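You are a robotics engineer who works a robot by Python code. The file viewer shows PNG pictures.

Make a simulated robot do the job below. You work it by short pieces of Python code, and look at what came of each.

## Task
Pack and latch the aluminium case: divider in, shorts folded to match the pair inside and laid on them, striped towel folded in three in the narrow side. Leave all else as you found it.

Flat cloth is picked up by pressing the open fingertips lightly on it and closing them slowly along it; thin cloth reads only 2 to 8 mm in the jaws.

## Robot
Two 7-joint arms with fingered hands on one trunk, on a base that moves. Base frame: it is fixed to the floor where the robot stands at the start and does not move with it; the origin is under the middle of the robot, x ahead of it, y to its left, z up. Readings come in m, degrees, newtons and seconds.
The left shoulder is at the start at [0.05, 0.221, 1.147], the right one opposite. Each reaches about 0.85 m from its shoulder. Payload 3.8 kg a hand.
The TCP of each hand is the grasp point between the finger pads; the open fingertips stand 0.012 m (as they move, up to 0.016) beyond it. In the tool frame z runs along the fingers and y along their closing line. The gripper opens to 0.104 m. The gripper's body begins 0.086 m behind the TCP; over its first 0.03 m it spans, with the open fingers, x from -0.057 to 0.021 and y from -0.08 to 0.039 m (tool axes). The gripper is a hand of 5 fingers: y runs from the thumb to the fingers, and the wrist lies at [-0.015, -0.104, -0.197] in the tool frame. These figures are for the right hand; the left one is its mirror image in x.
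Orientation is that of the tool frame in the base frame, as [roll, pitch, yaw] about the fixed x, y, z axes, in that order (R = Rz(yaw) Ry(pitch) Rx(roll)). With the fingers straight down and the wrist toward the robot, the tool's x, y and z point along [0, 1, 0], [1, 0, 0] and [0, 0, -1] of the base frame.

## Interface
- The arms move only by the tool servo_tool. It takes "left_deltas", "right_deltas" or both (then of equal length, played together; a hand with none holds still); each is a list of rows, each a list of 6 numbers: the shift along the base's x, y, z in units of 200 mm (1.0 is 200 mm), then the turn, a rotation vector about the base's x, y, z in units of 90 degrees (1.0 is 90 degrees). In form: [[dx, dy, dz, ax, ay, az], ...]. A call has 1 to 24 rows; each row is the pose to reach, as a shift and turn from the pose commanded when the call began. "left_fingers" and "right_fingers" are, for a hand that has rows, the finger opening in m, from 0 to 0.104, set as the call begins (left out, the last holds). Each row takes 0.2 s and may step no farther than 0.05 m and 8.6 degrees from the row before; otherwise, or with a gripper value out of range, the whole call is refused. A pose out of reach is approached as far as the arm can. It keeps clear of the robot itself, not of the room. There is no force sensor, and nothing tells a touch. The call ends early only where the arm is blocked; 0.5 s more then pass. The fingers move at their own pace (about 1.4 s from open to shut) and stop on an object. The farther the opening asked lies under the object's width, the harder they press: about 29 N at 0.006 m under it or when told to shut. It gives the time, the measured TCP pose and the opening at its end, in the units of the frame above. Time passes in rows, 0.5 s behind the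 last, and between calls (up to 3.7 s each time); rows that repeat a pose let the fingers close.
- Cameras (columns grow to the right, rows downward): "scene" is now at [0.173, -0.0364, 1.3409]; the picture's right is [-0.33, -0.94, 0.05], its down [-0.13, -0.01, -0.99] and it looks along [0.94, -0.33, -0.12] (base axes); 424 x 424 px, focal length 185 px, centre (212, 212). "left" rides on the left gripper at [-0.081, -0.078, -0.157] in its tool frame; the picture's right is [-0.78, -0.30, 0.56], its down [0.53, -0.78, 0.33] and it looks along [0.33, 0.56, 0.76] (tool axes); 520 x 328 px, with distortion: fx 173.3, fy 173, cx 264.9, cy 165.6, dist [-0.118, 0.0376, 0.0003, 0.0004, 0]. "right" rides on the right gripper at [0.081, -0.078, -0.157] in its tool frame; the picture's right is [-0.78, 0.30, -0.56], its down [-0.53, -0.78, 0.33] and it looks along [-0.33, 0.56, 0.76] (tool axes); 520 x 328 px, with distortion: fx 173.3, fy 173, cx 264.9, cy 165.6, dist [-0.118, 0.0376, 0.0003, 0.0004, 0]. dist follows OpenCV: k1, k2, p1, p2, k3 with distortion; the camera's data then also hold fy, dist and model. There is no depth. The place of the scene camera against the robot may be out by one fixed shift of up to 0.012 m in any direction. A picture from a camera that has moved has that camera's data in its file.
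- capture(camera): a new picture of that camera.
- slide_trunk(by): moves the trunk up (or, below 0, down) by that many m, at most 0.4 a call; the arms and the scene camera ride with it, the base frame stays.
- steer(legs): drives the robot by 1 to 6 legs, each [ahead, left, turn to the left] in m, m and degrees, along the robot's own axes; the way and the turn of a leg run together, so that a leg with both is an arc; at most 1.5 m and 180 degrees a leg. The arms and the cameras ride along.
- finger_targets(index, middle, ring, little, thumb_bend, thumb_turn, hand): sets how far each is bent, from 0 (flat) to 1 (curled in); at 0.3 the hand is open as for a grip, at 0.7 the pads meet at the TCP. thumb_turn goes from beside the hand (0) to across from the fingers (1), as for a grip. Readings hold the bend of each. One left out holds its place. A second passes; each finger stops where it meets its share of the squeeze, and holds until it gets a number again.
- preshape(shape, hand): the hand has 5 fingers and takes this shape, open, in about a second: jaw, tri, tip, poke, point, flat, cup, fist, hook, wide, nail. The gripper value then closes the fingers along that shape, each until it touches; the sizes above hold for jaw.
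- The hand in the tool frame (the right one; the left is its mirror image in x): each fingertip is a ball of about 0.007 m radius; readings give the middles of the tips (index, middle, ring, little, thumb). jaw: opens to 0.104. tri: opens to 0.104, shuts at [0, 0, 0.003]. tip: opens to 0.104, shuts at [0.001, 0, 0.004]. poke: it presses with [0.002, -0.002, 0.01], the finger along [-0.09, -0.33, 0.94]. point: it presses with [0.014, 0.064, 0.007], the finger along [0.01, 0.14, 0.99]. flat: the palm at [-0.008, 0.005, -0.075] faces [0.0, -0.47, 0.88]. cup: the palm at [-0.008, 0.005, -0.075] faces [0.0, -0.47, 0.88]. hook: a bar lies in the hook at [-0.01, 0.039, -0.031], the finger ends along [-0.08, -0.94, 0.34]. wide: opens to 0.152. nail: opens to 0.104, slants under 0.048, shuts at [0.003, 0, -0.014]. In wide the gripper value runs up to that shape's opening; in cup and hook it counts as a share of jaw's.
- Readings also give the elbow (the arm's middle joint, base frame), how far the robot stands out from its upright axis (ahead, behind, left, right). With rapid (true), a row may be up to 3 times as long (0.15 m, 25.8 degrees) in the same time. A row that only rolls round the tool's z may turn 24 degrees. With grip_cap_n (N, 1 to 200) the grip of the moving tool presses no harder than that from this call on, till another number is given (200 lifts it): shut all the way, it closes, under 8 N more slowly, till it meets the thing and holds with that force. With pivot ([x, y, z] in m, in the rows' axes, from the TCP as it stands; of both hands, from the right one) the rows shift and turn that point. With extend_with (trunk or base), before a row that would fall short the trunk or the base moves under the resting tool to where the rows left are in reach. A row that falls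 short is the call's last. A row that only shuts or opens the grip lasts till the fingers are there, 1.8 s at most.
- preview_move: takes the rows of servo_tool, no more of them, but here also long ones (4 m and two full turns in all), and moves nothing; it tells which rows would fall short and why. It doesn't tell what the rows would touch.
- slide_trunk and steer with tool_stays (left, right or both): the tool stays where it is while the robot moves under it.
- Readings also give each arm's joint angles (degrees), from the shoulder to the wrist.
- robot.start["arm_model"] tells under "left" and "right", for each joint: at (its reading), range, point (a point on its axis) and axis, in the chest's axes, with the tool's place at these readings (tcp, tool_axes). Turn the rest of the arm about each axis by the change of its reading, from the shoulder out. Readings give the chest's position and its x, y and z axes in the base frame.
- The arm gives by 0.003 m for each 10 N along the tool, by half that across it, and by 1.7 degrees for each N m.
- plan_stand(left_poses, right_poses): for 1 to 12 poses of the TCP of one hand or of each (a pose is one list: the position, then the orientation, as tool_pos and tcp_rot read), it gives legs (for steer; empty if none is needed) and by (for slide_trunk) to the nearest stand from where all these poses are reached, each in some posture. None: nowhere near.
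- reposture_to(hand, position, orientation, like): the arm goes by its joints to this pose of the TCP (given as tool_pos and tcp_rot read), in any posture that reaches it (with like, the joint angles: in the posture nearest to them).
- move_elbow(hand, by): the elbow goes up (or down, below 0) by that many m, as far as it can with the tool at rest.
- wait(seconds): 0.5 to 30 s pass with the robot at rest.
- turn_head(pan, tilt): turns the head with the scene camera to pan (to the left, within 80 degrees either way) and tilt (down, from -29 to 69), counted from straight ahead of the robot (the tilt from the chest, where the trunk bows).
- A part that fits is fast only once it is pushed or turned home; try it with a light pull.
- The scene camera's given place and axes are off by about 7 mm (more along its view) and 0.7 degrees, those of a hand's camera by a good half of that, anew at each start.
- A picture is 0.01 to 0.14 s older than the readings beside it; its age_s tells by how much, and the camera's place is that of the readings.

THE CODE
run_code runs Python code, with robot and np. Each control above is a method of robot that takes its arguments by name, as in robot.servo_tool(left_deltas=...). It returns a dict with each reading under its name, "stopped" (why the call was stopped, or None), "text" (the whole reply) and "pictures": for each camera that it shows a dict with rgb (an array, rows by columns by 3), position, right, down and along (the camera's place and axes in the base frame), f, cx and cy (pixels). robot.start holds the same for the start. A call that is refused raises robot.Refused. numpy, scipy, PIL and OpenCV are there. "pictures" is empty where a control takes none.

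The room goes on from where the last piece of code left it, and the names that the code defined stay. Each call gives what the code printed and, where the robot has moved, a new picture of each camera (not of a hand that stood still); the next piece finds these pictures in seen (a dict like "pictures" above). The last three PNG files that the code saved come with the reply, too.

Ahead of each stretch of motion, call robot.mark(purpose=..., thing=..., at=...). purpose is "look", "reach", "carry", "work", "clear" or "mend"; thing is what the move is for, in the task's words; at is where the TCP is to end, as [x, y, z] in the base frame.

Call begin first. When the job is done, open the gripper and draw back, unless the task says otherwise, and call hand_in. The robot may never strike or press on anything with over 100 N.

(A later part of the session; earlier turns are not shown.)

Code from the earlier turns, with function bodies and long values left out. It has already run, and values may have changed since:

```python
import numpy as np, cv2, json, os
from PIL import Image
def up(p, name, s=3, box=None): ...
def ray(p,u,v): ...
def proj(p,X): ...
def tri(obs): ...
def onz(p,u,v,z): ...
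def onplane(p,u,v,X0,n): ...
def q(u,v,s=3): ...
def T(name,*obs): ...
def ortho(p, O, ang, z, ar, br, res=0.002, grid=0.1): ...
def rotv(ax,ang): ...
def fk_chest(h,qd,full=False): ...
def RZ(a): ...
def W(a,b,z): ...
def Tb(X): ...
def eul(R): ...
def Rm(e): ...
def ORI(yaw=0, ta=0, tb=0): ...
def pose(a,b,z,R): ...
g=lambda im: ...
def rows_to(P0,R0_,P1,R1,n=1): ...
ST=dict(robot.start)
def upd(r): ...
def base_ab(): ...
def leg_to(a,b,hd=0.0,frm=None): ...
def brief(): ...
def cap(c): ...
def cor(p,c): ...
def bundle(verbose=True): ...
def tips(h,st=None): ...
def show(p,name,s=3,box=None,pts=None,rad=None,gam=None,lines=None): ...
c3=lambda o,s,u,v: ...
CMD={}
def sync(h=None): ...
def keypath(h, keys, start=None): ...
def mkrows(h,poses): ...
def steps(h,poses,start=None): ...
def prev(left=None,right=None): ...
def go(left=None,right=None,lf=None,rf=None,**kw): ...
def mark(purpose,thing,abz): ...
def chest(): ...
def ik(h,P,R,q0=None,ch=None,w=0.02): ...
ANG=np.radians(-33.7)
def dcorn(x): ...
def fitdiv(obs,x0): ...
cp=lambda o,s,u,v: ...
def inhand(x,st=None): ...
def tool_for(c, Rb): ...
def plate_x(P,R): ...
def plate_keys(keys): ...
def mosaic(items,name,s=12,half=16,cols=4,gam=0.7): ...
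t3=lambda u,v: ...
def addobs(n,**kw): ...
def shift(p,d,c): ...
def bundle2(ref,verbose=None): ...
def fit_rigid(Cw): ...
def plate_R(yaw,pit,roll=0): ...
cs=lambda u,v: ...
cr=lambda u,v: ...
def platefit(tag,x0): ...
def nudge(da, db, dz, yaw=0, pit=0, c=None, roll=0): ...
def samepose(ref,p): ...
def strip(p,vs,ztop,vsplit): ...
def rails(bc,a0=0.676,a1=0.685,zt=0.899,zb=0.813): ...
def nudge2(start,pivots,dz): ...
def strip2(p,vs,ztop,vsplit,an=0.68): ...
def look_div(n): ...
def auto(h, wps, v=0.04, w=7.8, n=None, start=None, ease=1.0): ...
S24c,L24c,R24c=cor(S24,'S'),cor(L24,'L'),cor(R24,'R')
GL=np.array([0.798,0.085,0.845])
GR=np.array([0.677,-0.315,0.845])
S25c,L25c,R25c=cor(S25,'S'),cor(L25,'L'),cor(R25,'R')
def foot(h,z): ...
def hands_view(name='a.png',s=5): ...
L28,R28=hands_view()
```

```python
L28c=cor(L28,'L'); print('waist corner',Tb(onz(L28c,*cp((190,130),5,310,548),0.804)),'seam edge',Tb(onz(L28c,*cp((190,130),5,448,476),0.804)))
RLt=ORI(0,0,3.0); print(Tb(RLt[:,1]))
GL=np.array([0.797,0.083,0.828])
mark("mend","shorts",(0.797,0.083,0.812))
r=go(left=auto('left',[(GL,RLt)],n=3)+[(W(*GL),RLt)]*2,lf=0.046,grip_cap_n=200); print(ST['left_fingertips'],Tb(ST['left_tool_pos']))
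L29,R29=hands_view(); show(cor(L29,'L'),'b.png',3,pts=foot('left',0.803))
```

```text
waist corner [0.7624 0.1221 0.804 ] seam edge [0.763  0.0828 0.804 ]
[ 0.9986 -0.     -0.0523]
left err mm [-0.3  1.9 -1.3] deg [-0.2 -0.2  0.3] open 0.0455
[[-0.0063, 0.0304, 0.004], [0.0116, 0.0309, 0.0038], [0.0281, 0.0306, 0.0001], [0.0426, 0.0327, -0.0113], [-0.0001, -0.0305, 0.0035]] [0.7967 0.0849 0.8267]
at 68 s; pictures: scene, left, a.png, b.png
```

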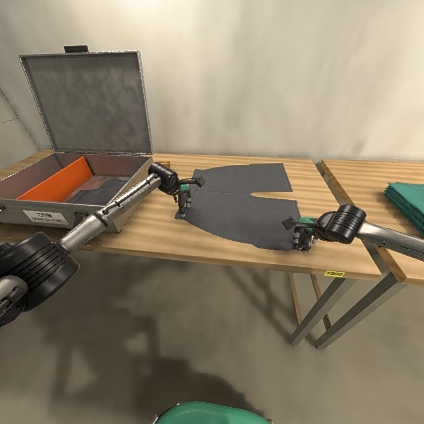

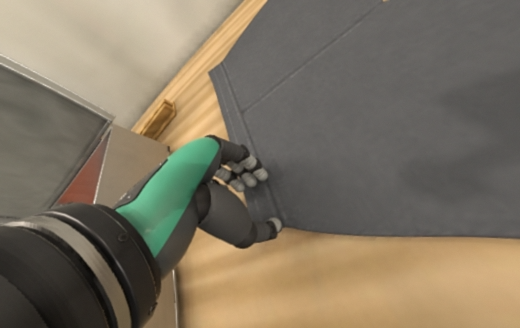

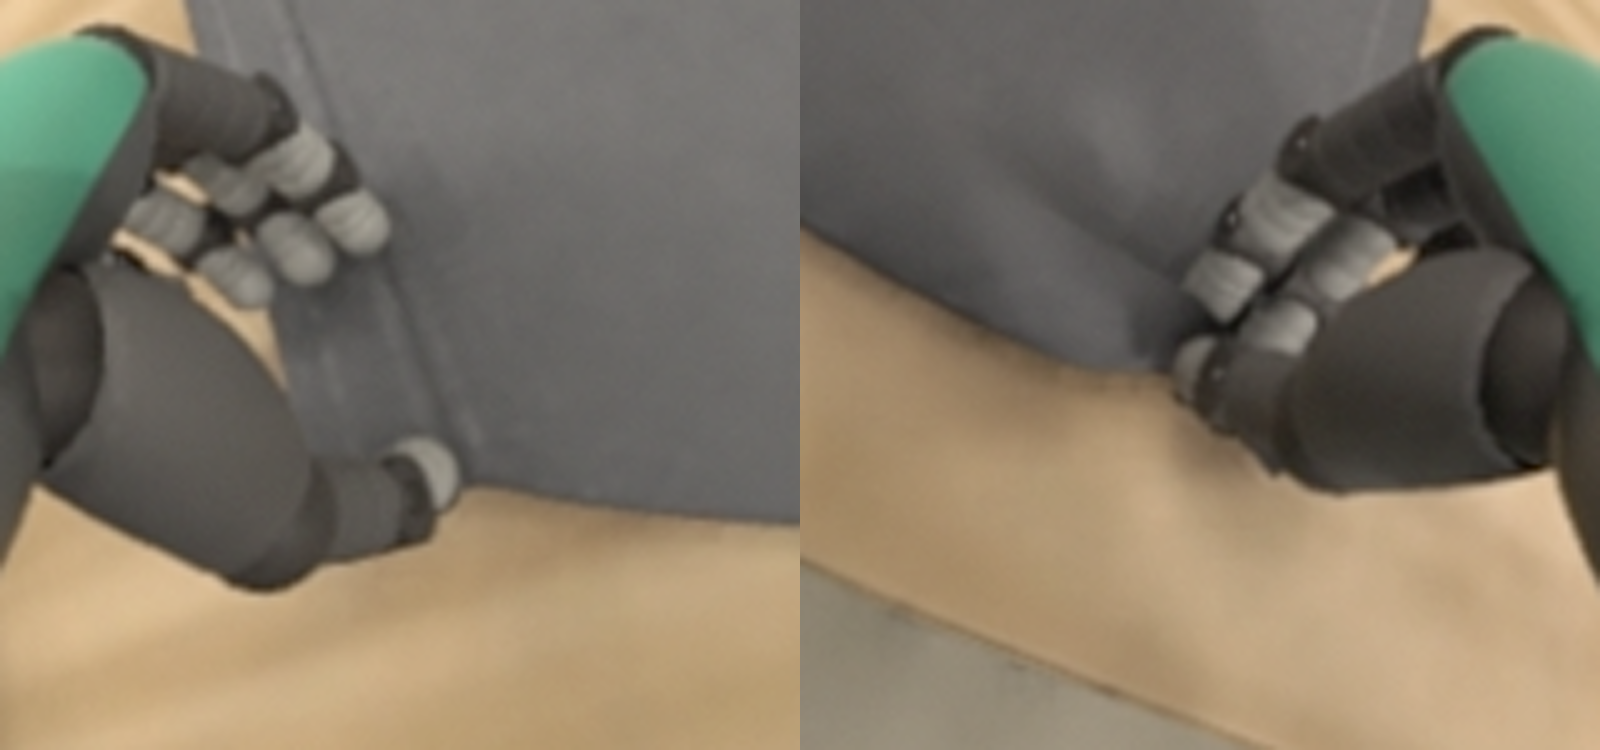

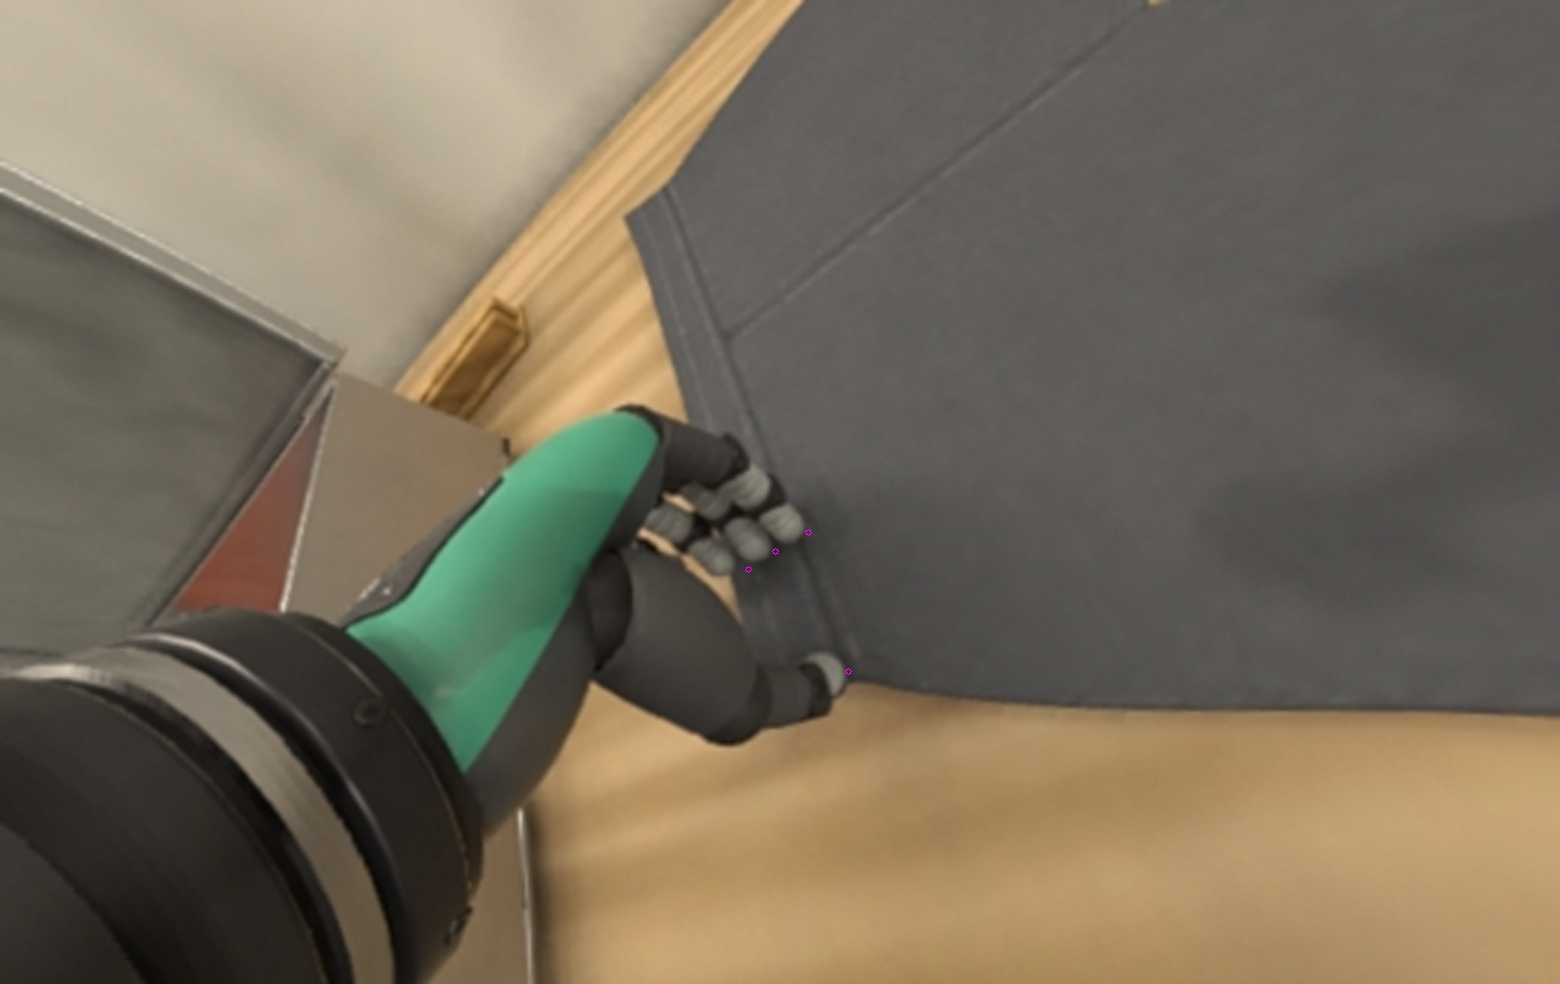

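```python
GL=np.array([0.799,0.083,0.8122])
mark("reach","shorts",GL)
r=go(left=auto('left',[(GL,RLt)],n=3)); print(ST['left_fingertips'],Tb(ST['left_tool_pos']))
r=go(left=[CMD['left']]*7,lf=0.0,grip_cap_n=7)
print(ST['time_s'],ST['left_fingertips'],ST['right_fingertips'],ST['left_bend'],ST['right_bend'])
L30,R30=hands_view()
```

```text
left err mm [1.4 0.5 2.1] deg [-0.2 -0.6  0.3] open 0.0449
[[-0.0065, 0.0285, 0.0039], [0.0113, 0.0289, 0.0025], [0.0281, 0.0306, 0.0001], [0.0426, 0.0327, -0.0113], [-0.0001, -0.0305, 0.0035]] [0.8004 0.0835 0.8143]
left err mm [ 1.1 -1.   3.7] deg [-0.3 -0.8  0.3] open 0.0009
71.5 [[-0.0062, 0.0101, 0.0051], [0.0116, 0.01, 0.004], [0.0279, 0.0055, -0.0001], [0.0429, 0.0029, -0.0125], [-0.0003, -0.0108, 0.0042]] [[0.0057, 0.0111, 0.0033], [-0.0121, 0.0057, 0.0044], [-0.0266, 0.0038, 0.0003], [-0.0426, 0.0061, -0.0119], [0.0007, -0.0055, 0.0025]] [0.66, 0.68, 0.71, 0.71, 0.69, 1.0] [0.68, 0.7, 0.71, 0.71, 0.7, 1.0]
at 72 s; pictures: scene, left, a.png
```

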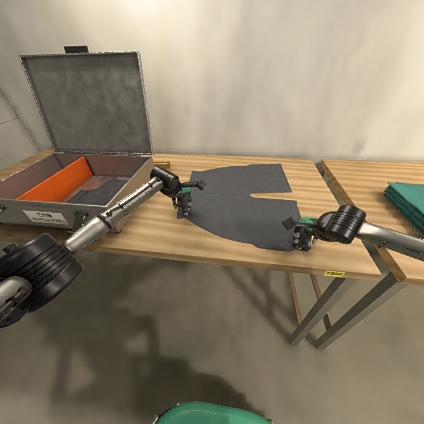

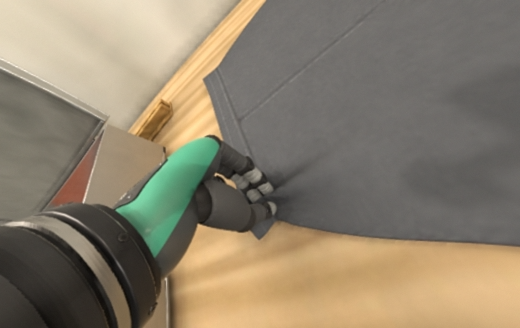

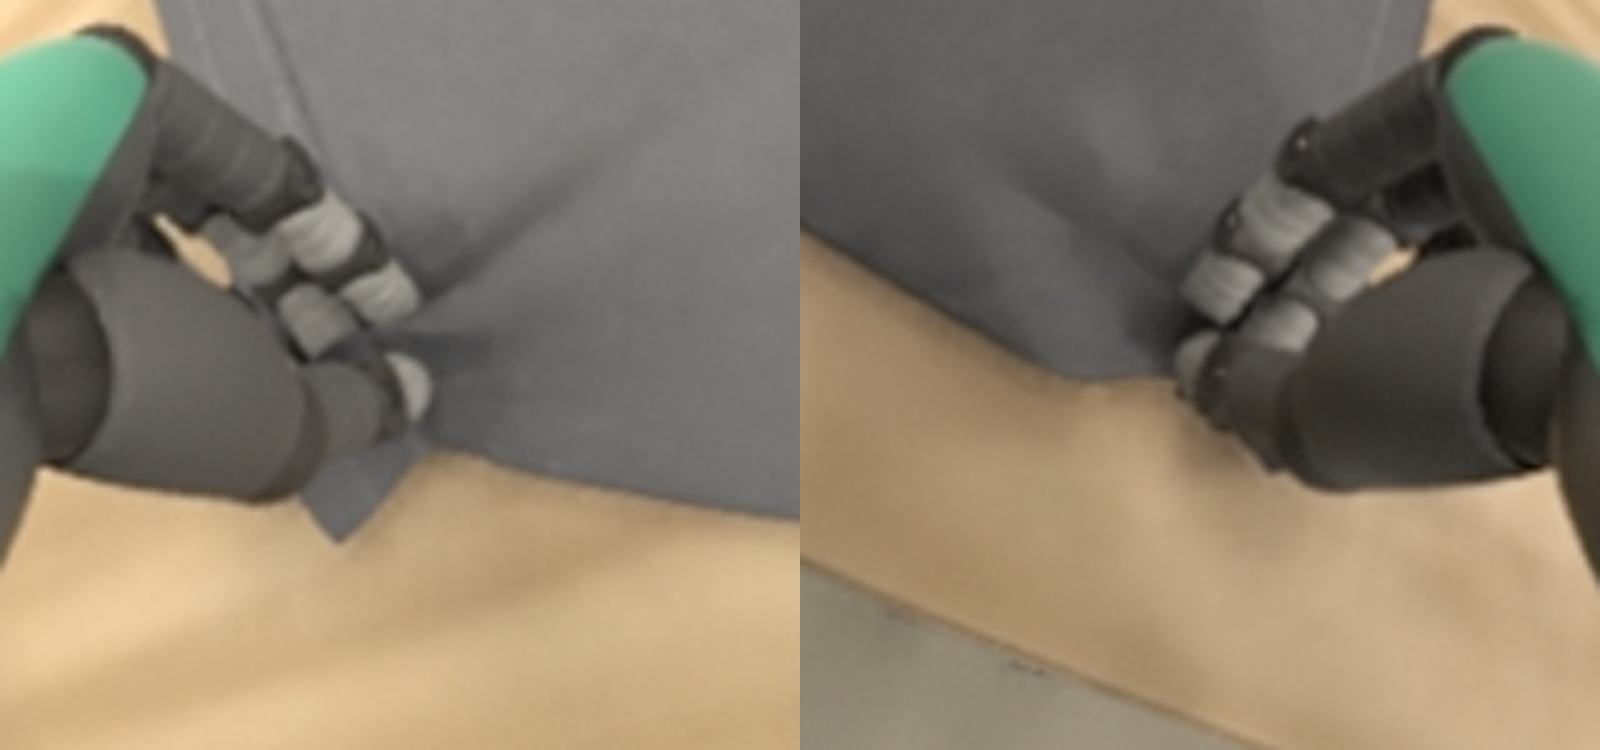

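```python
GL=Tb(CMD['left'][0]); GR=Tb(CMD['right'][0]); print(GL,GR)
def drag(d,n):
    return (auto('left',[([GL[0]-0.01,GL[1],0.828],None),([GL[0]-d,GL[1],0.832],None)],n=n), auto('right',[([GR[0]-0.01,GR[1],0.824],None),([GR[0]-d,GR[1],0.828],None)],n=n))
prev(*drag(0.21,12))
pl,pr=drag(0.08,7)
mark("work","shorts",Tb(pl[-1][0]))
r=go(left=pl,right=pr,lf=0.0,rf=0.0,grip_cap_n=16); print(ST['left_fingertips'],ST['right_fingertips'])
S31,L31,R31=cap('scene'),cap('left'),cap('right')
show(S31,'a.png',5,(140,140,350,280)); show(L31,'b.png',3); show(R31,'c.png',3)
```

```text
[0.799  0.083  0.8122] [ 0.677 -0.315  0.808]
left steps (np.float64(0.0199), np.float64(0.0))
right steps (np.float64(0.02), np.float64(0.0))
right hand would fall short: row 12 (row 12: joint 4 at its end (1 is at the shoulder); short by 0.004 m and 0.0 degrees; the last pose is in reach with the trunk moved by 0.05 m; with extend_with the robot looks for a place from which the rows are in reach)
left err mm [ 0.8  1.8 -2.5] deg [-0.1 -0.  -0. ] open 0.0
right err mm [-0.2 -0.   0.2] deg [ 0.1 -0.1 -0.1] open 0.0013
[[-0.005, 0.0092, 0.0052], [0.0111, 0.0055, 0.0036], [0.0283, -0.0006, 0.0014], [0.0425, 0.0018, -0.012], [-0.0017, -0.0081, 0.004]] [[0.0046, 0.0106, 0.0028], [-0.0107, 0.0064, 0.0041], [-0.0266, 0.0038, 0.0003], [-0.0426, 0.0061, -0.0119], [-0.0001, -0.0029, 0.0025]]
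at 75 s; pictures: scene, right, left, a.png, b.png, c.png
```

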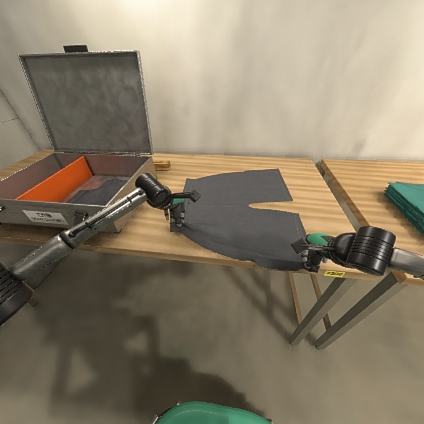

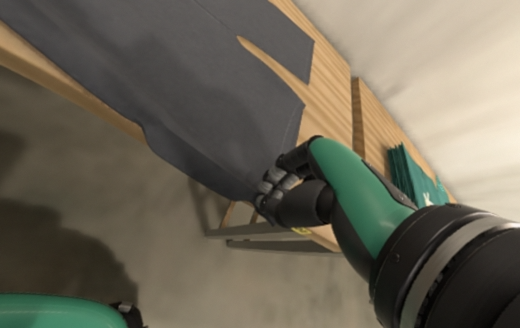

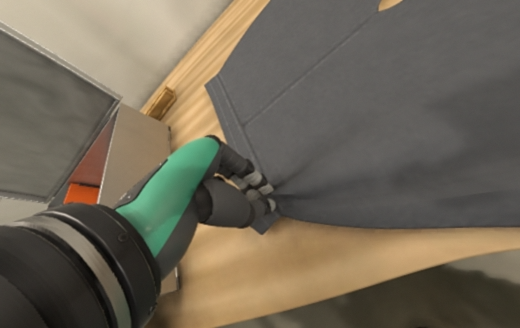

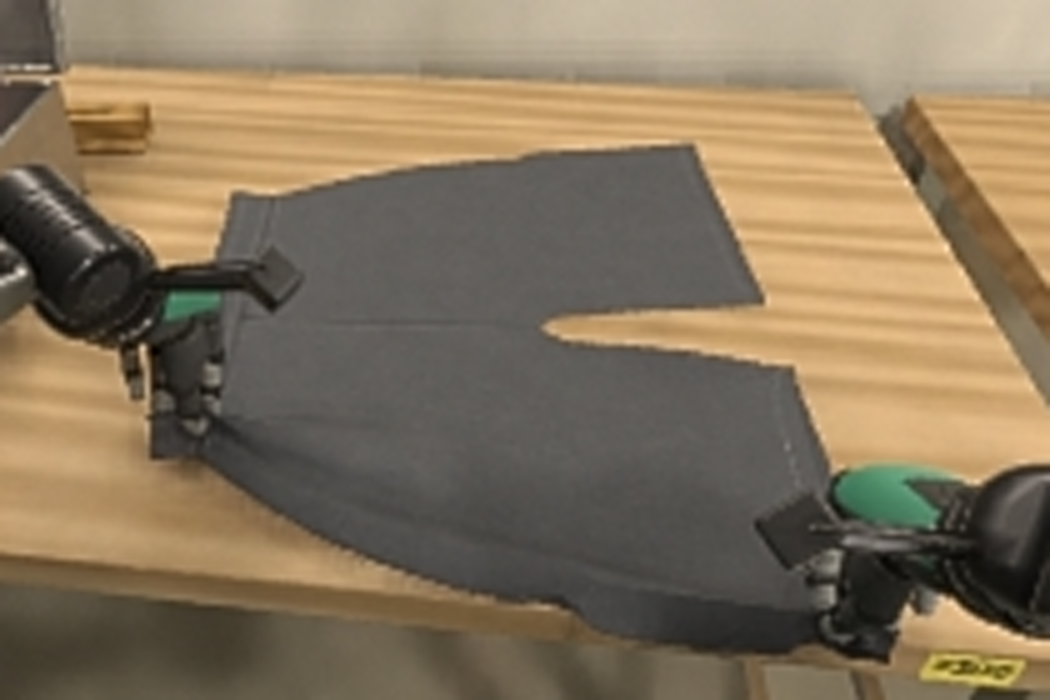

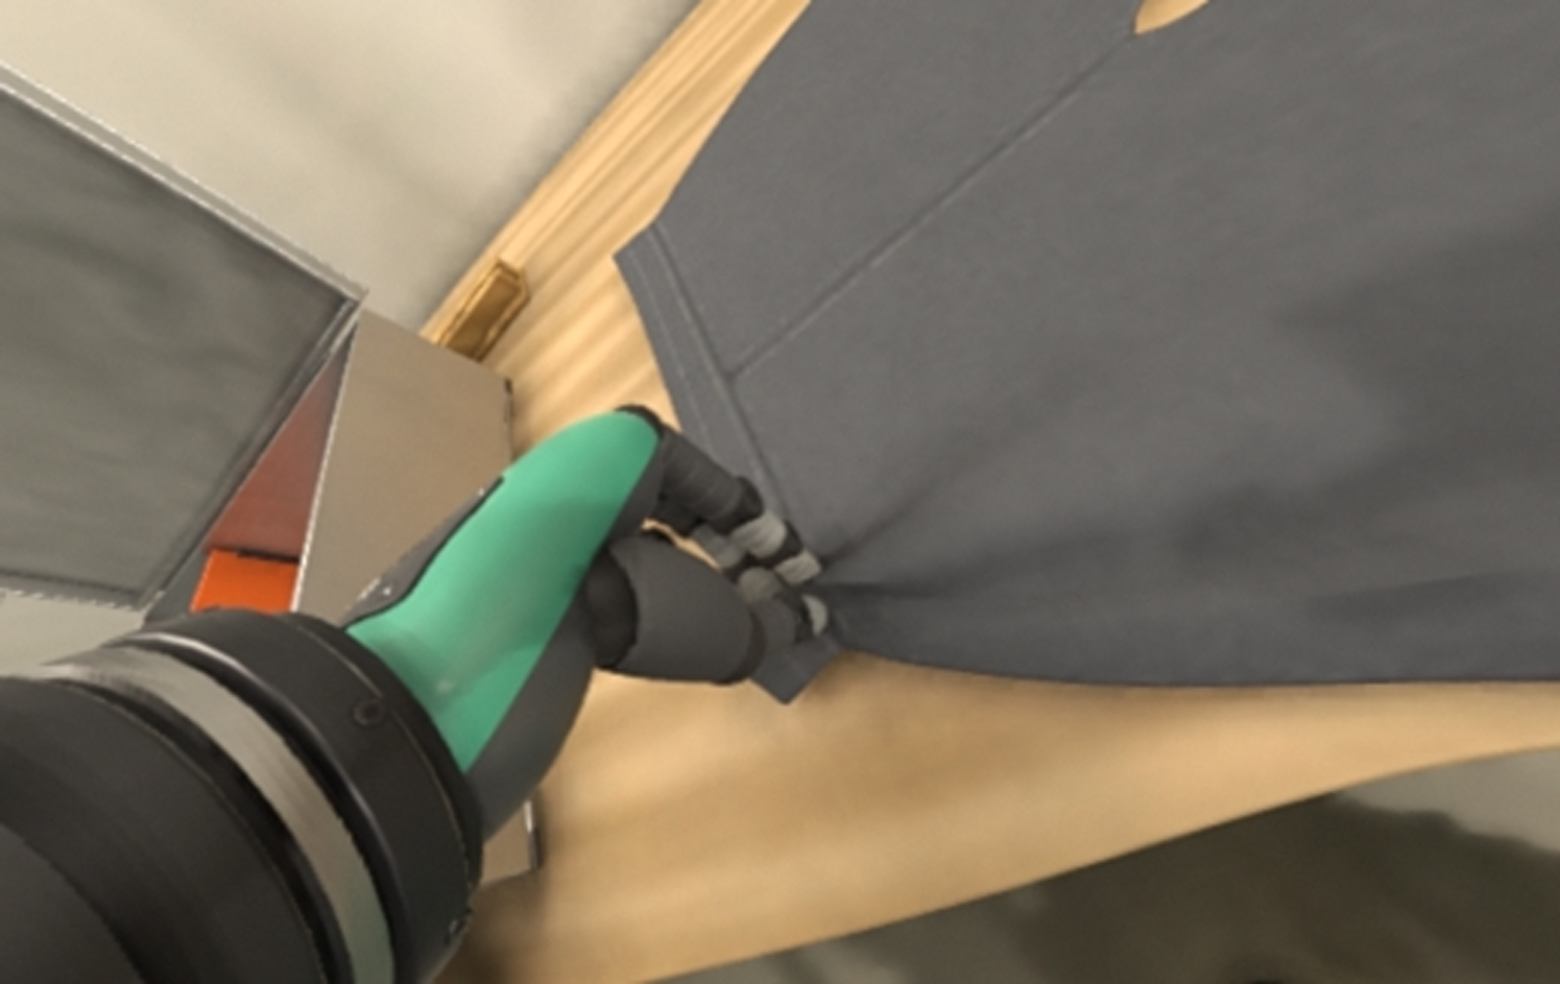

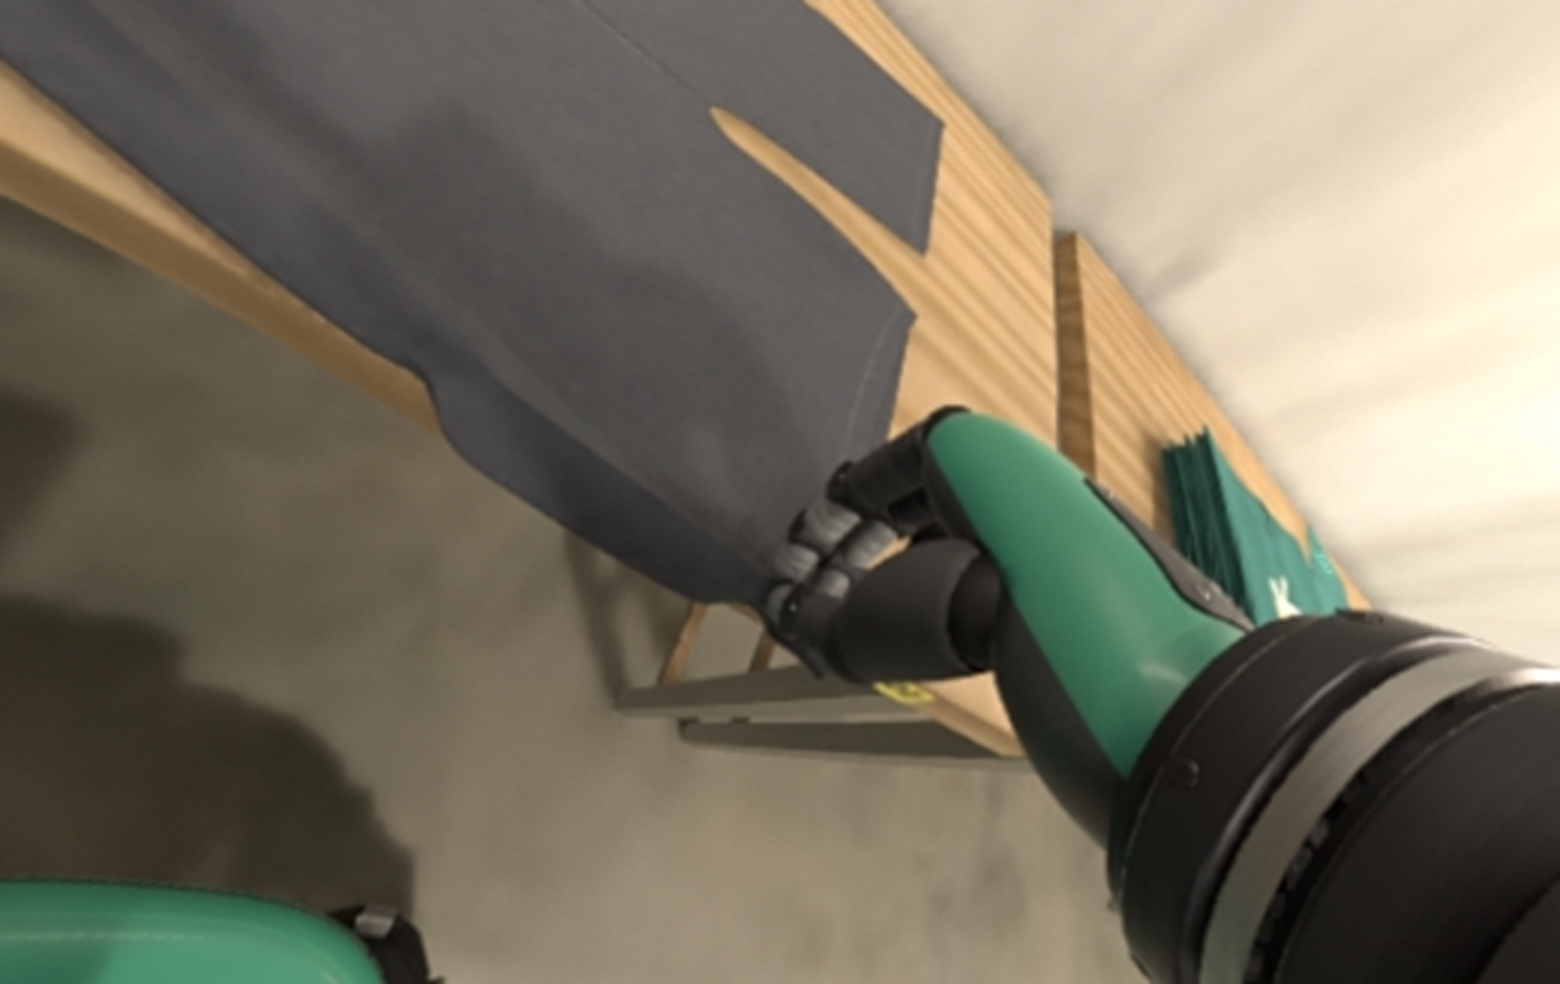

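```python
def orth3(ps,z,ar,br,res,name):
    Image.fromarray(np.hstack([ortho(p,(0,0),ANG,z,ar,br,res,0.05) for p in ps])).save(name)
S31c,L31c,R31c=cor(S31,'S'),cor(L31,'L'),cor(R31,'R')
orth3([S31c,L31c],0.805,(0.55,1.25),(-0.45,0.2),0.00085,'a.png')
cz=lambda u,v:Tb(onz(S31c,*cp((140,140),5,u,v),0.806))
print('w_far',cz(232,192),'h_far_out',cz(694,146),'h_far_in',cz(765,302),'h_near_in',cz(794,367),'crotch',cz(541,327),'seam',Tb(onz(L31c,*q(733,380),0.806)),'crotchL',Tb(onz(L31c,*q(1137,34),0.806)))
```

```text
w_far [1.0593 0.1459 0.806 ] h_far_out [ 1.1968 -0.3223  0.806 ] h_far_in [ 0.9233 -0.3433  0.806 ] h_near_in [ 0.8407 -0.3492  0.806 ] crotch [ 0.8709 -0.1583  0.806 ] seam [0.8546 0.0875 0.806 ] crotchL [ 0.87   -0.1568  0.806 ]
at 75 s; pictures: a.png
```

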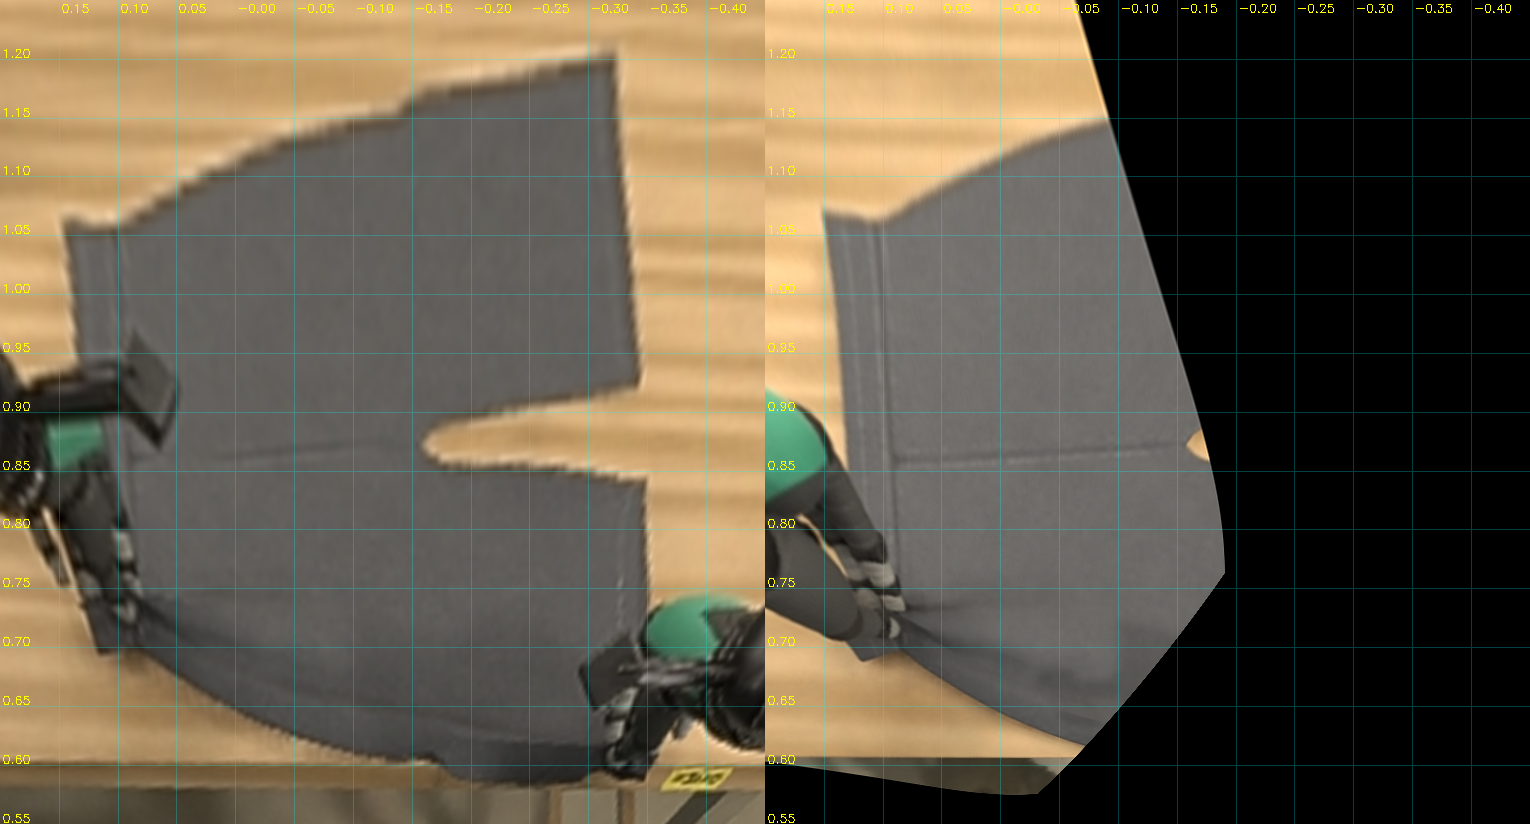

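```python
pl=auto('left',[([0.628,0.083,0.832],None)],n=7); pr=auto('right',[([0.481,-0.312,0.830],None)],n=7)
prev(pl,pr)
mark("work","shorts",Tb(pl[-1][0]))
r=go(left=pl,right=pr); print(ST['left_fingertips'],ST['right_fingertips']); brief()
S32,L32,R32=cap('scene'),cap('left'),cap('right'); S32c,L32c,R32c=cor(S32,'S'),cor(L32,'L'),cor(R32,'R')
orth3([S32c,L32c,R32c],0.805,(0.5,1.15),(-0.42,0.18),0.00115,'a.png'); show(S32,'b.png',5,(140,160,350,300))
```

```text
left steps (np.float64(0.0152), np.float64(0.0))
right steps (np.float64(0.0193), np.float64(0.0))
every row is in reach
left err mm [ 0.7 -1.2 -3.1] deg [-0.1 -0.2  0. ] open 0.0
right err mm [-0.8 -1.7  0.5] deg [-0.  -0.2 -0.1] open 0.0013
[[-0.005, 0.0092, 0.0052], [0.0111, 0.0055, 0.0036], [0.0283, -0.0006, 0.0014], [0.0425, 0.0018, -0.012], [-0.0017, -0.0081, 0.004]] [[0.0046, 0.0106, 0.0028], [-0.0107, 0.0064, 0.0041], [-0.0266, 0.0038, 0.0003], [-0.0426, 0.0061, -0.0119], [0.0011, -0.0027, 0.0015]]
t 76.7 stopped None base [ 0.096 -0.115 -0.4  ] chest [ 0.1075 -0.1144  1.1515] trunk [-0.224, 0.233]
left [0.6287 0.0818 0.8289] y [ 0.999 -0.    -0.049] z [-0.049 -0.002 -0.999] open 0.0 q [48.5, 51.3, -50.3, 110.6, 36.9, -74.1, 49.2] elb [0.29 0.32 1.01]
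right [ 0.4802 -0.3137  0.8305] y [ 1.    -0.002  0.003] z [ 0.003 -0.    -1.   ] open 0.0013 q [70.5, 77.0, -89.5, 142.6, -152.4, 68.1, -101.2] elb [ 0.23 -0.62  1.1 ]
at 77 s; pictures: scene, right, left, a.png, b.png
```

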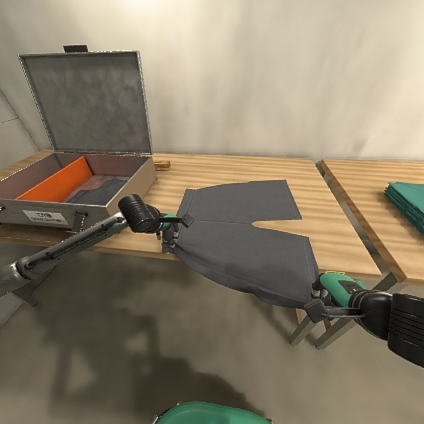

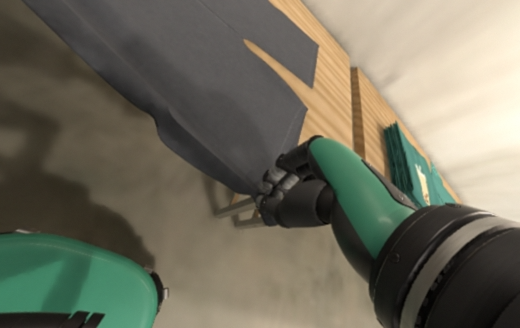

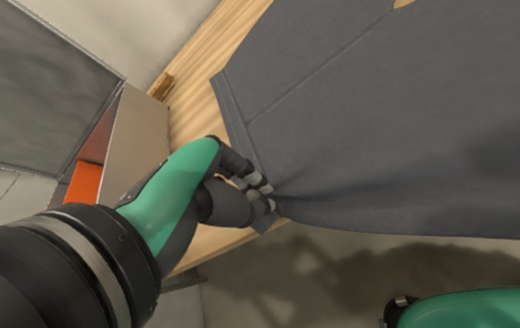

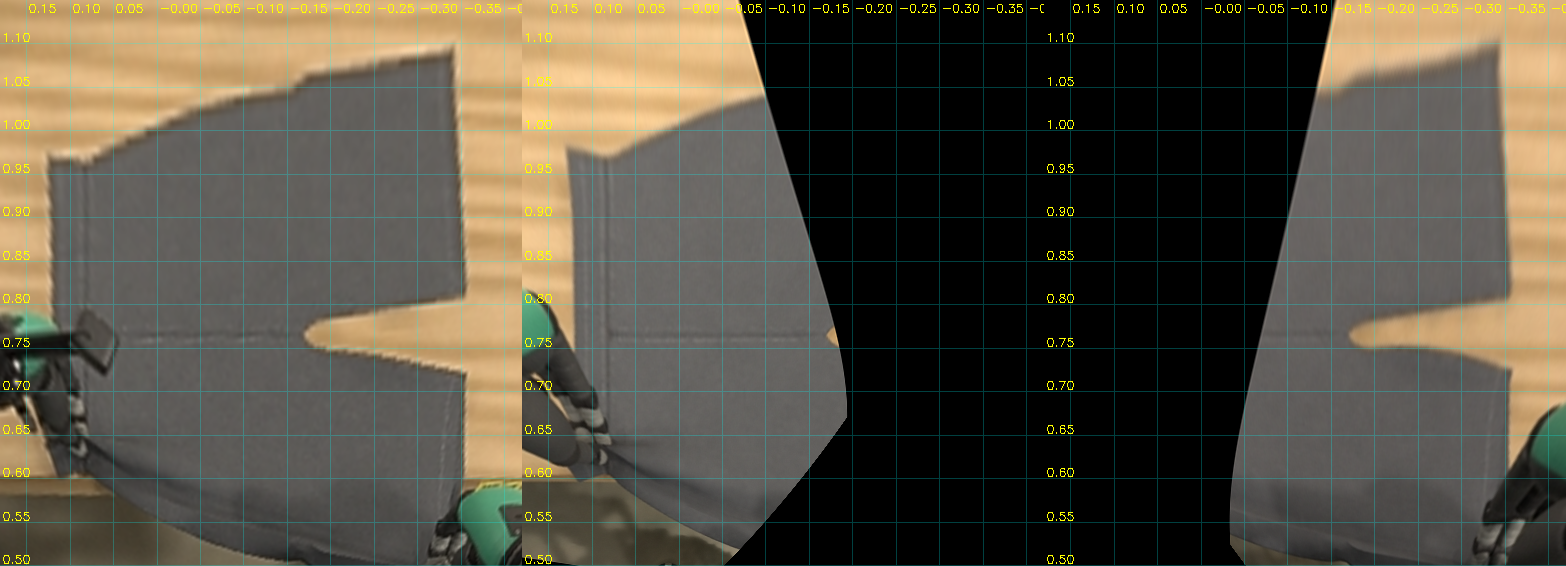

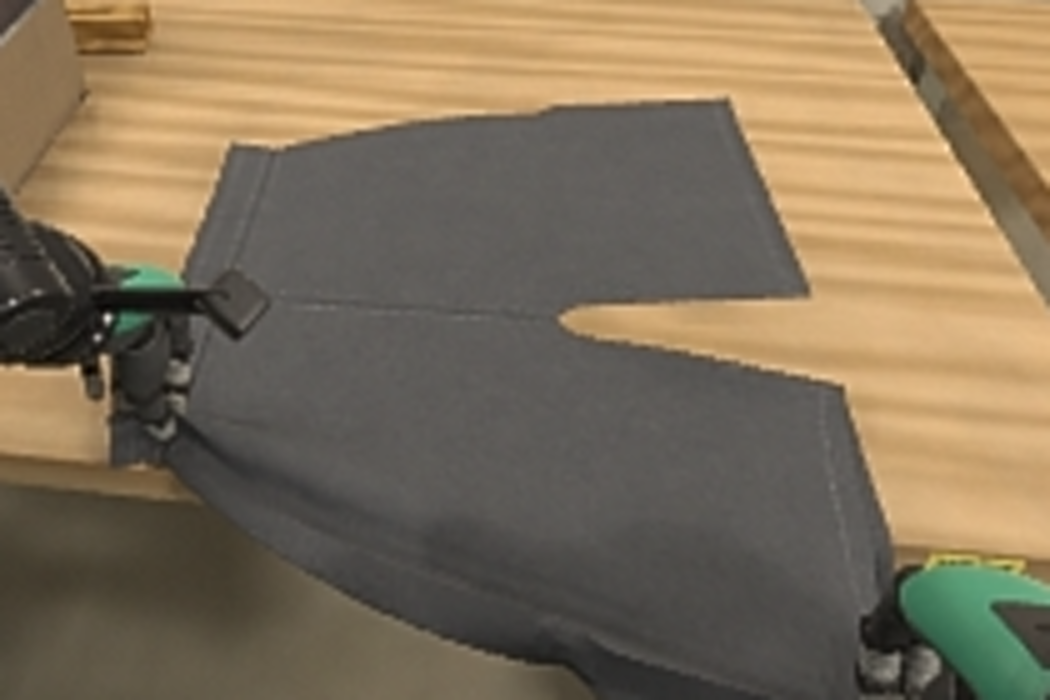

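```python
pr=auto('right',[([0.535,-0.312,0.915],None),([0.625,-0.31,0.975],None)],v=0.028); pl=auto('left',[([0.647,0.083,0.866],None)],n=len(pr))
prev(pl,pr)
mark("work","shorts",Tb(pr[-1][0]))
r=go(left=pl,right=pr)
S33=cap('scene')
a0,b0,h0=base_ab(); lg=leg_to(a0+0.222,b0,h0); print(lg)
mark("work","shorts",(0.847,-0.31,0.975))
upd(robot.steer(legs=[lg])); sync(); brief()
S34,L34,R34=cap('scene'),cap('left'),cap('right')
show(S33,'a.png',5,(140,140,350,300)); show(S34,'b.png',4,(80,140,380,350)); show(R34,'c.png',3)
```

```text
left steps (np.float64(0.0049), np.float64(0.0))
right steps (np.float64(0.0263), np.float64(0.0))
every row is in reach
left err mm [ 1.   0.7 -1.7] deg [-0.  -0.  -0.1] open 0.0
right err mm [0.6 0.1 2. ] deg [ 0.   0.  -0.1] open 0.0013
[0.22199154692024597, 0.0019372908806390133, 0.0]
t 82.2 stopped None base [ 0.313 -0.114  0.1  ] chest [ 0.3283 -0.1146  1.1512] trunk [-0.224, 0.232]
left [0.8665 0.0852 0.8653] y [ 0.999 -0.    -0.052] z [-0.052  0.    -0.999] open 0.0 q [53.9, 49.8, -49.8, 108.1, 40.8, -77.3, 46.6] elb [0.53 0.32 1.02]
right [ 0.8443 -0.3082  0.9759] y [ 1.    -0.     0.002] z [ 0.002 -0.    -1.   ] open 0.0013 q [90.8, 60.8, -77.1, 117.1, -121.1, 76.5, -122.5] elb [ 0.53 -0.58  1.13]
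at 83 s; pictures: scene, right, left, a.png, b.png, c.png
```

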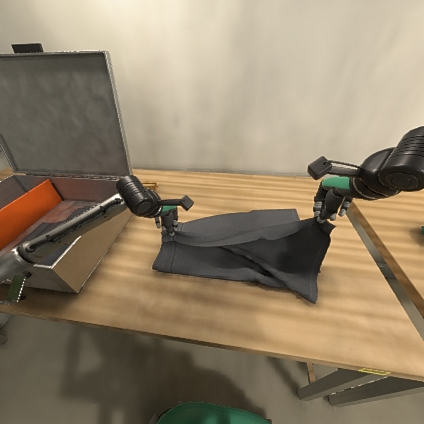

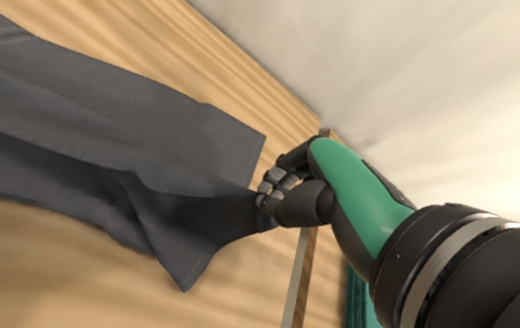

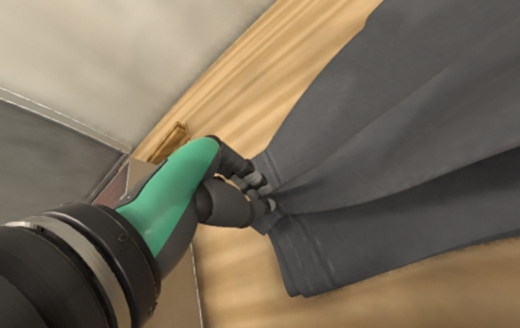

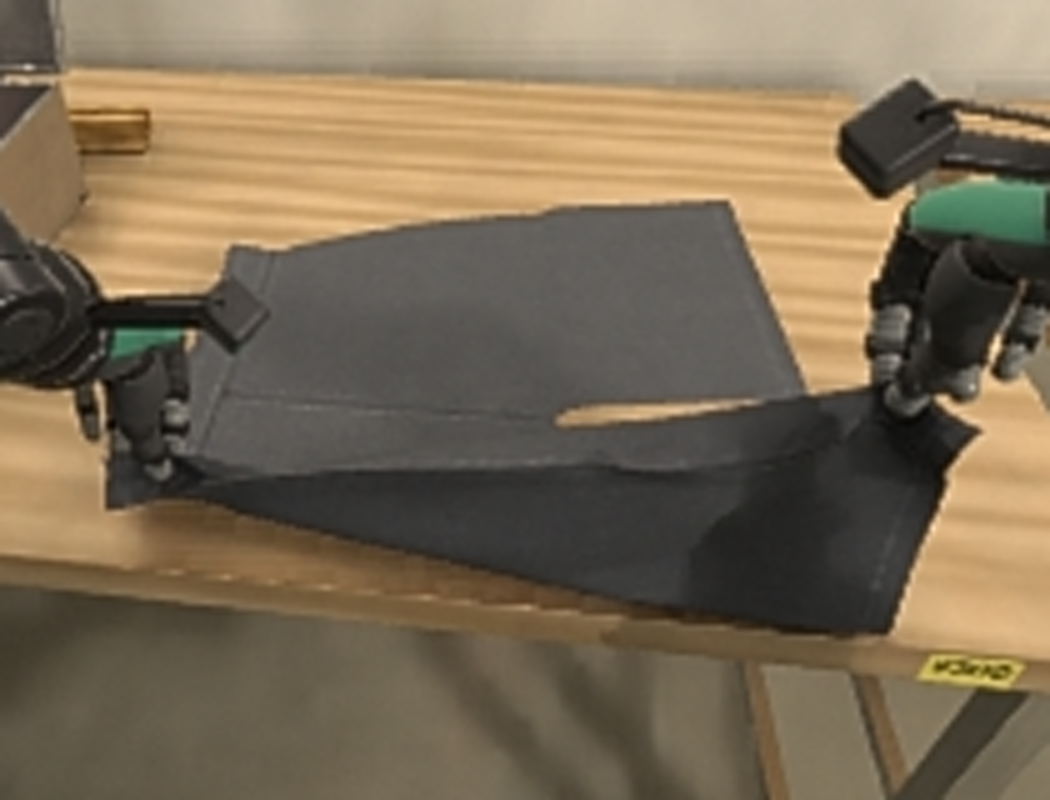

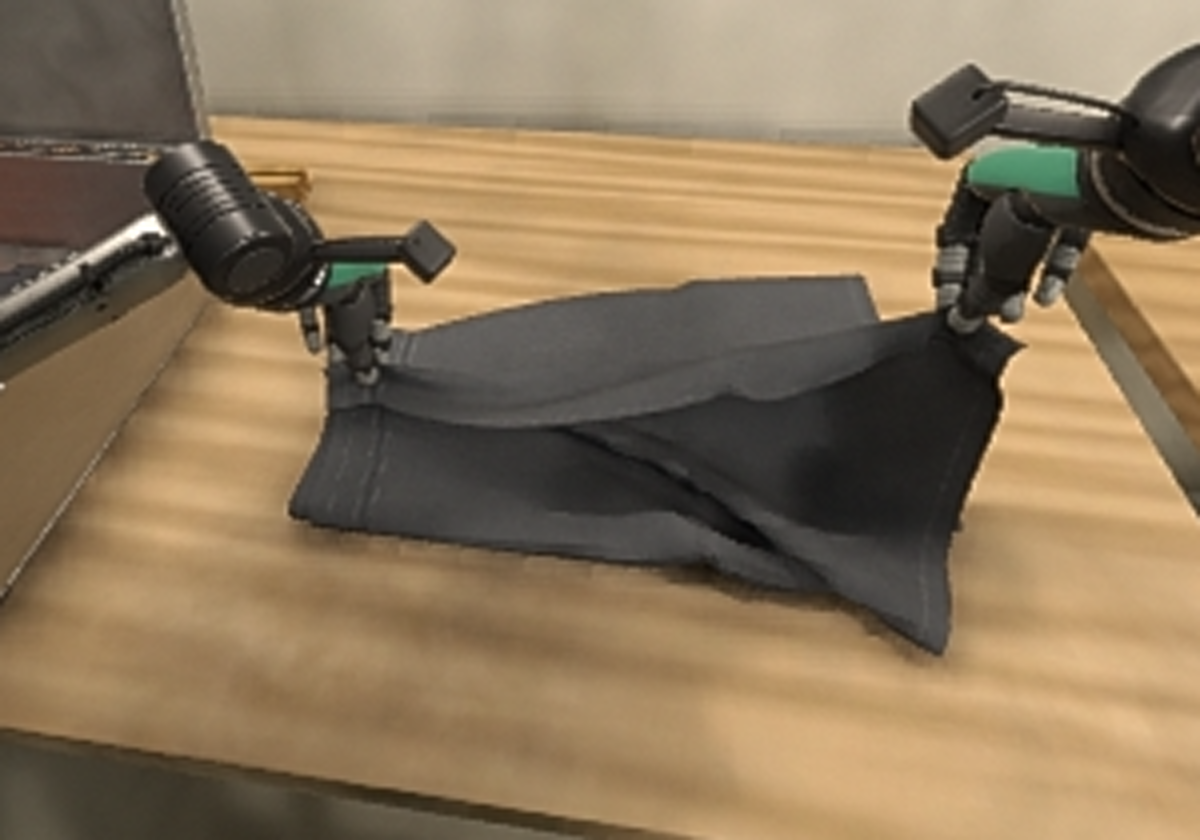

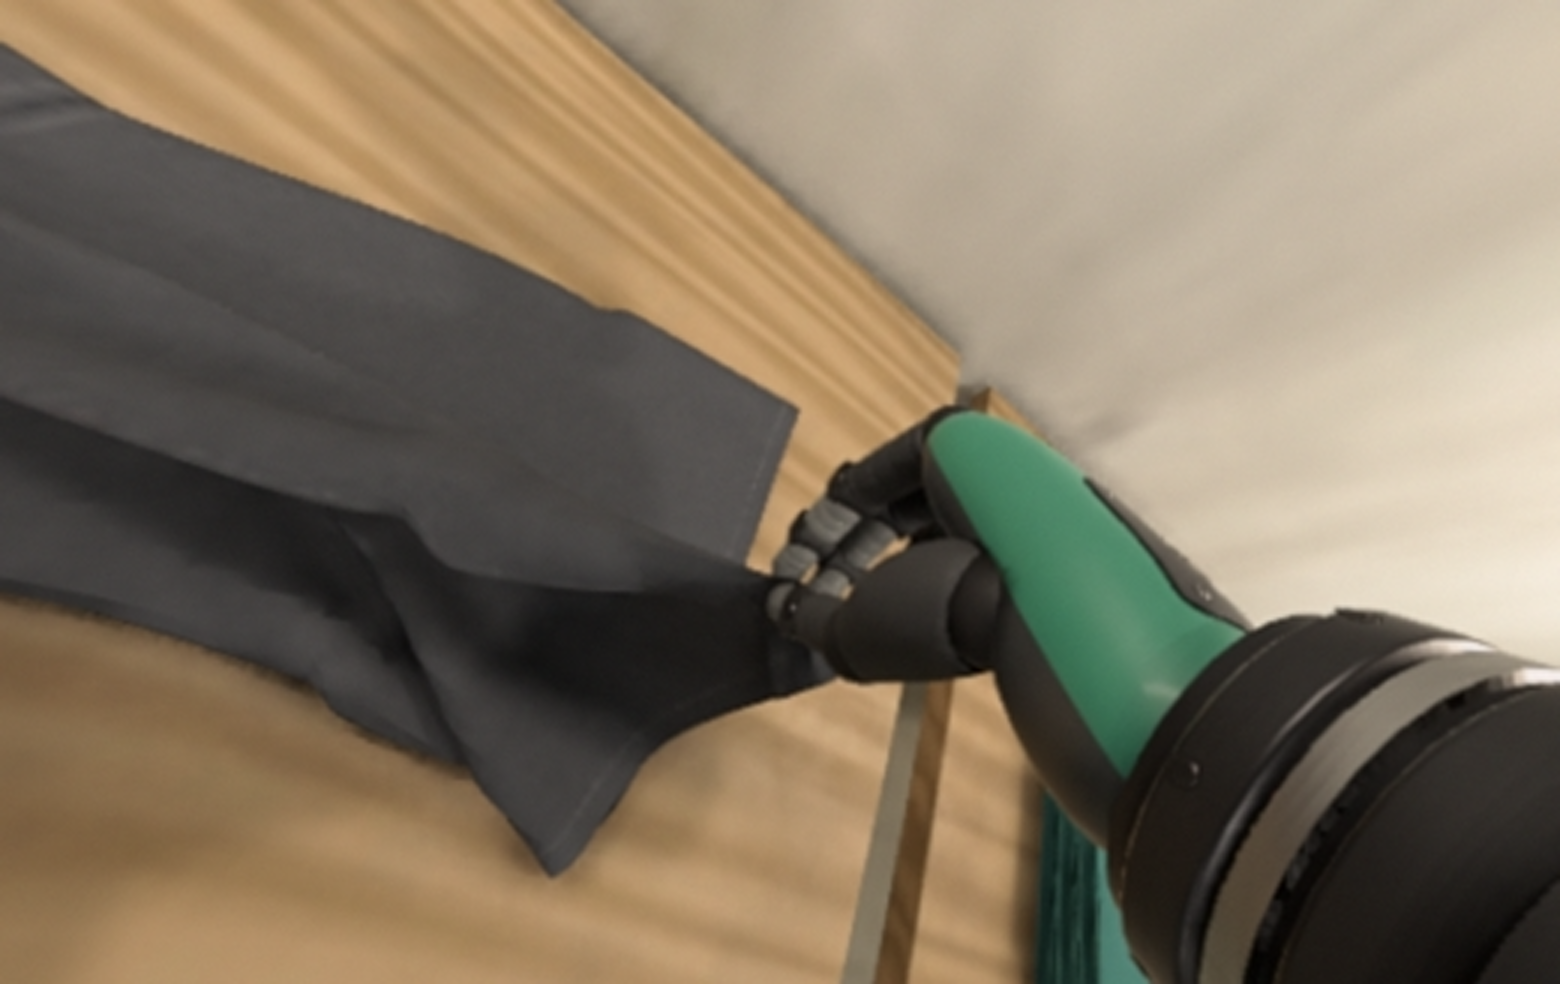

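```python
S34c,L34c,R34c=cor(S34,'S'),cor(L34,'L'),cor(R34,'R')
c4=lambda u,v,z=0.806:Tb(onz(S34c,*cp((80,140),4,u,v),z))
print('h_far_out',c4(863,276),Tb(onz(R34c,*q(799,410),0.806)),'fold waist',c4(289,516,0.81),'crotch',c4(700,565,0.81),'inner hem',c4(942,656))
pr=auto('right',[([0.95,-0.306,0.915],None),([1.025,-0.304,0.84],None)],v=0.028); pl=auto('left',[([0.885,0.085,0.84],None)],n=len(pr))
prev(pl,pr)
mark("work","shorts",Tb(pr[-1][0]))
r=go(left=pl,right=pr)
S35,L35,R35=cap('scene'),cap('left'),cap('right'); S35c,L35c,R35c=cor(S35,'S'),cor(L35,'L'),cor(R35,'R')
show(S35,'a.png',5,(110,160,370,330),gam=0.7); show(L35,'b.png',3,gam=0.7); show(R35,'c.png',3,gam=0.7)
```

```text
h_far_out [ 1.0887 -0.3416  0.806 ] [ 1.0895 -0.3416  0.806 ] fold waist [0.76   0.1226 0.81  ] crotch [ 0.7572 -0.1703  0.81  ] inner hem [ 0.7166 -0.3156  0.806 ]
left steps (np.float64(0.0035), np.float64(0.0))
right steps (np.float64(0.0254), np.float64(0.0))
every row is in reach
left err mm [-0.1  0.2 -1.4] deg [0. 0. 0.] open 0.0
right err mm [-1.2 -0.4  1.3] deg [0.2 0.1 0.2] open 0.0013
at 85 s; pictures: scene, right, left, a.png, b.png, c.png
```

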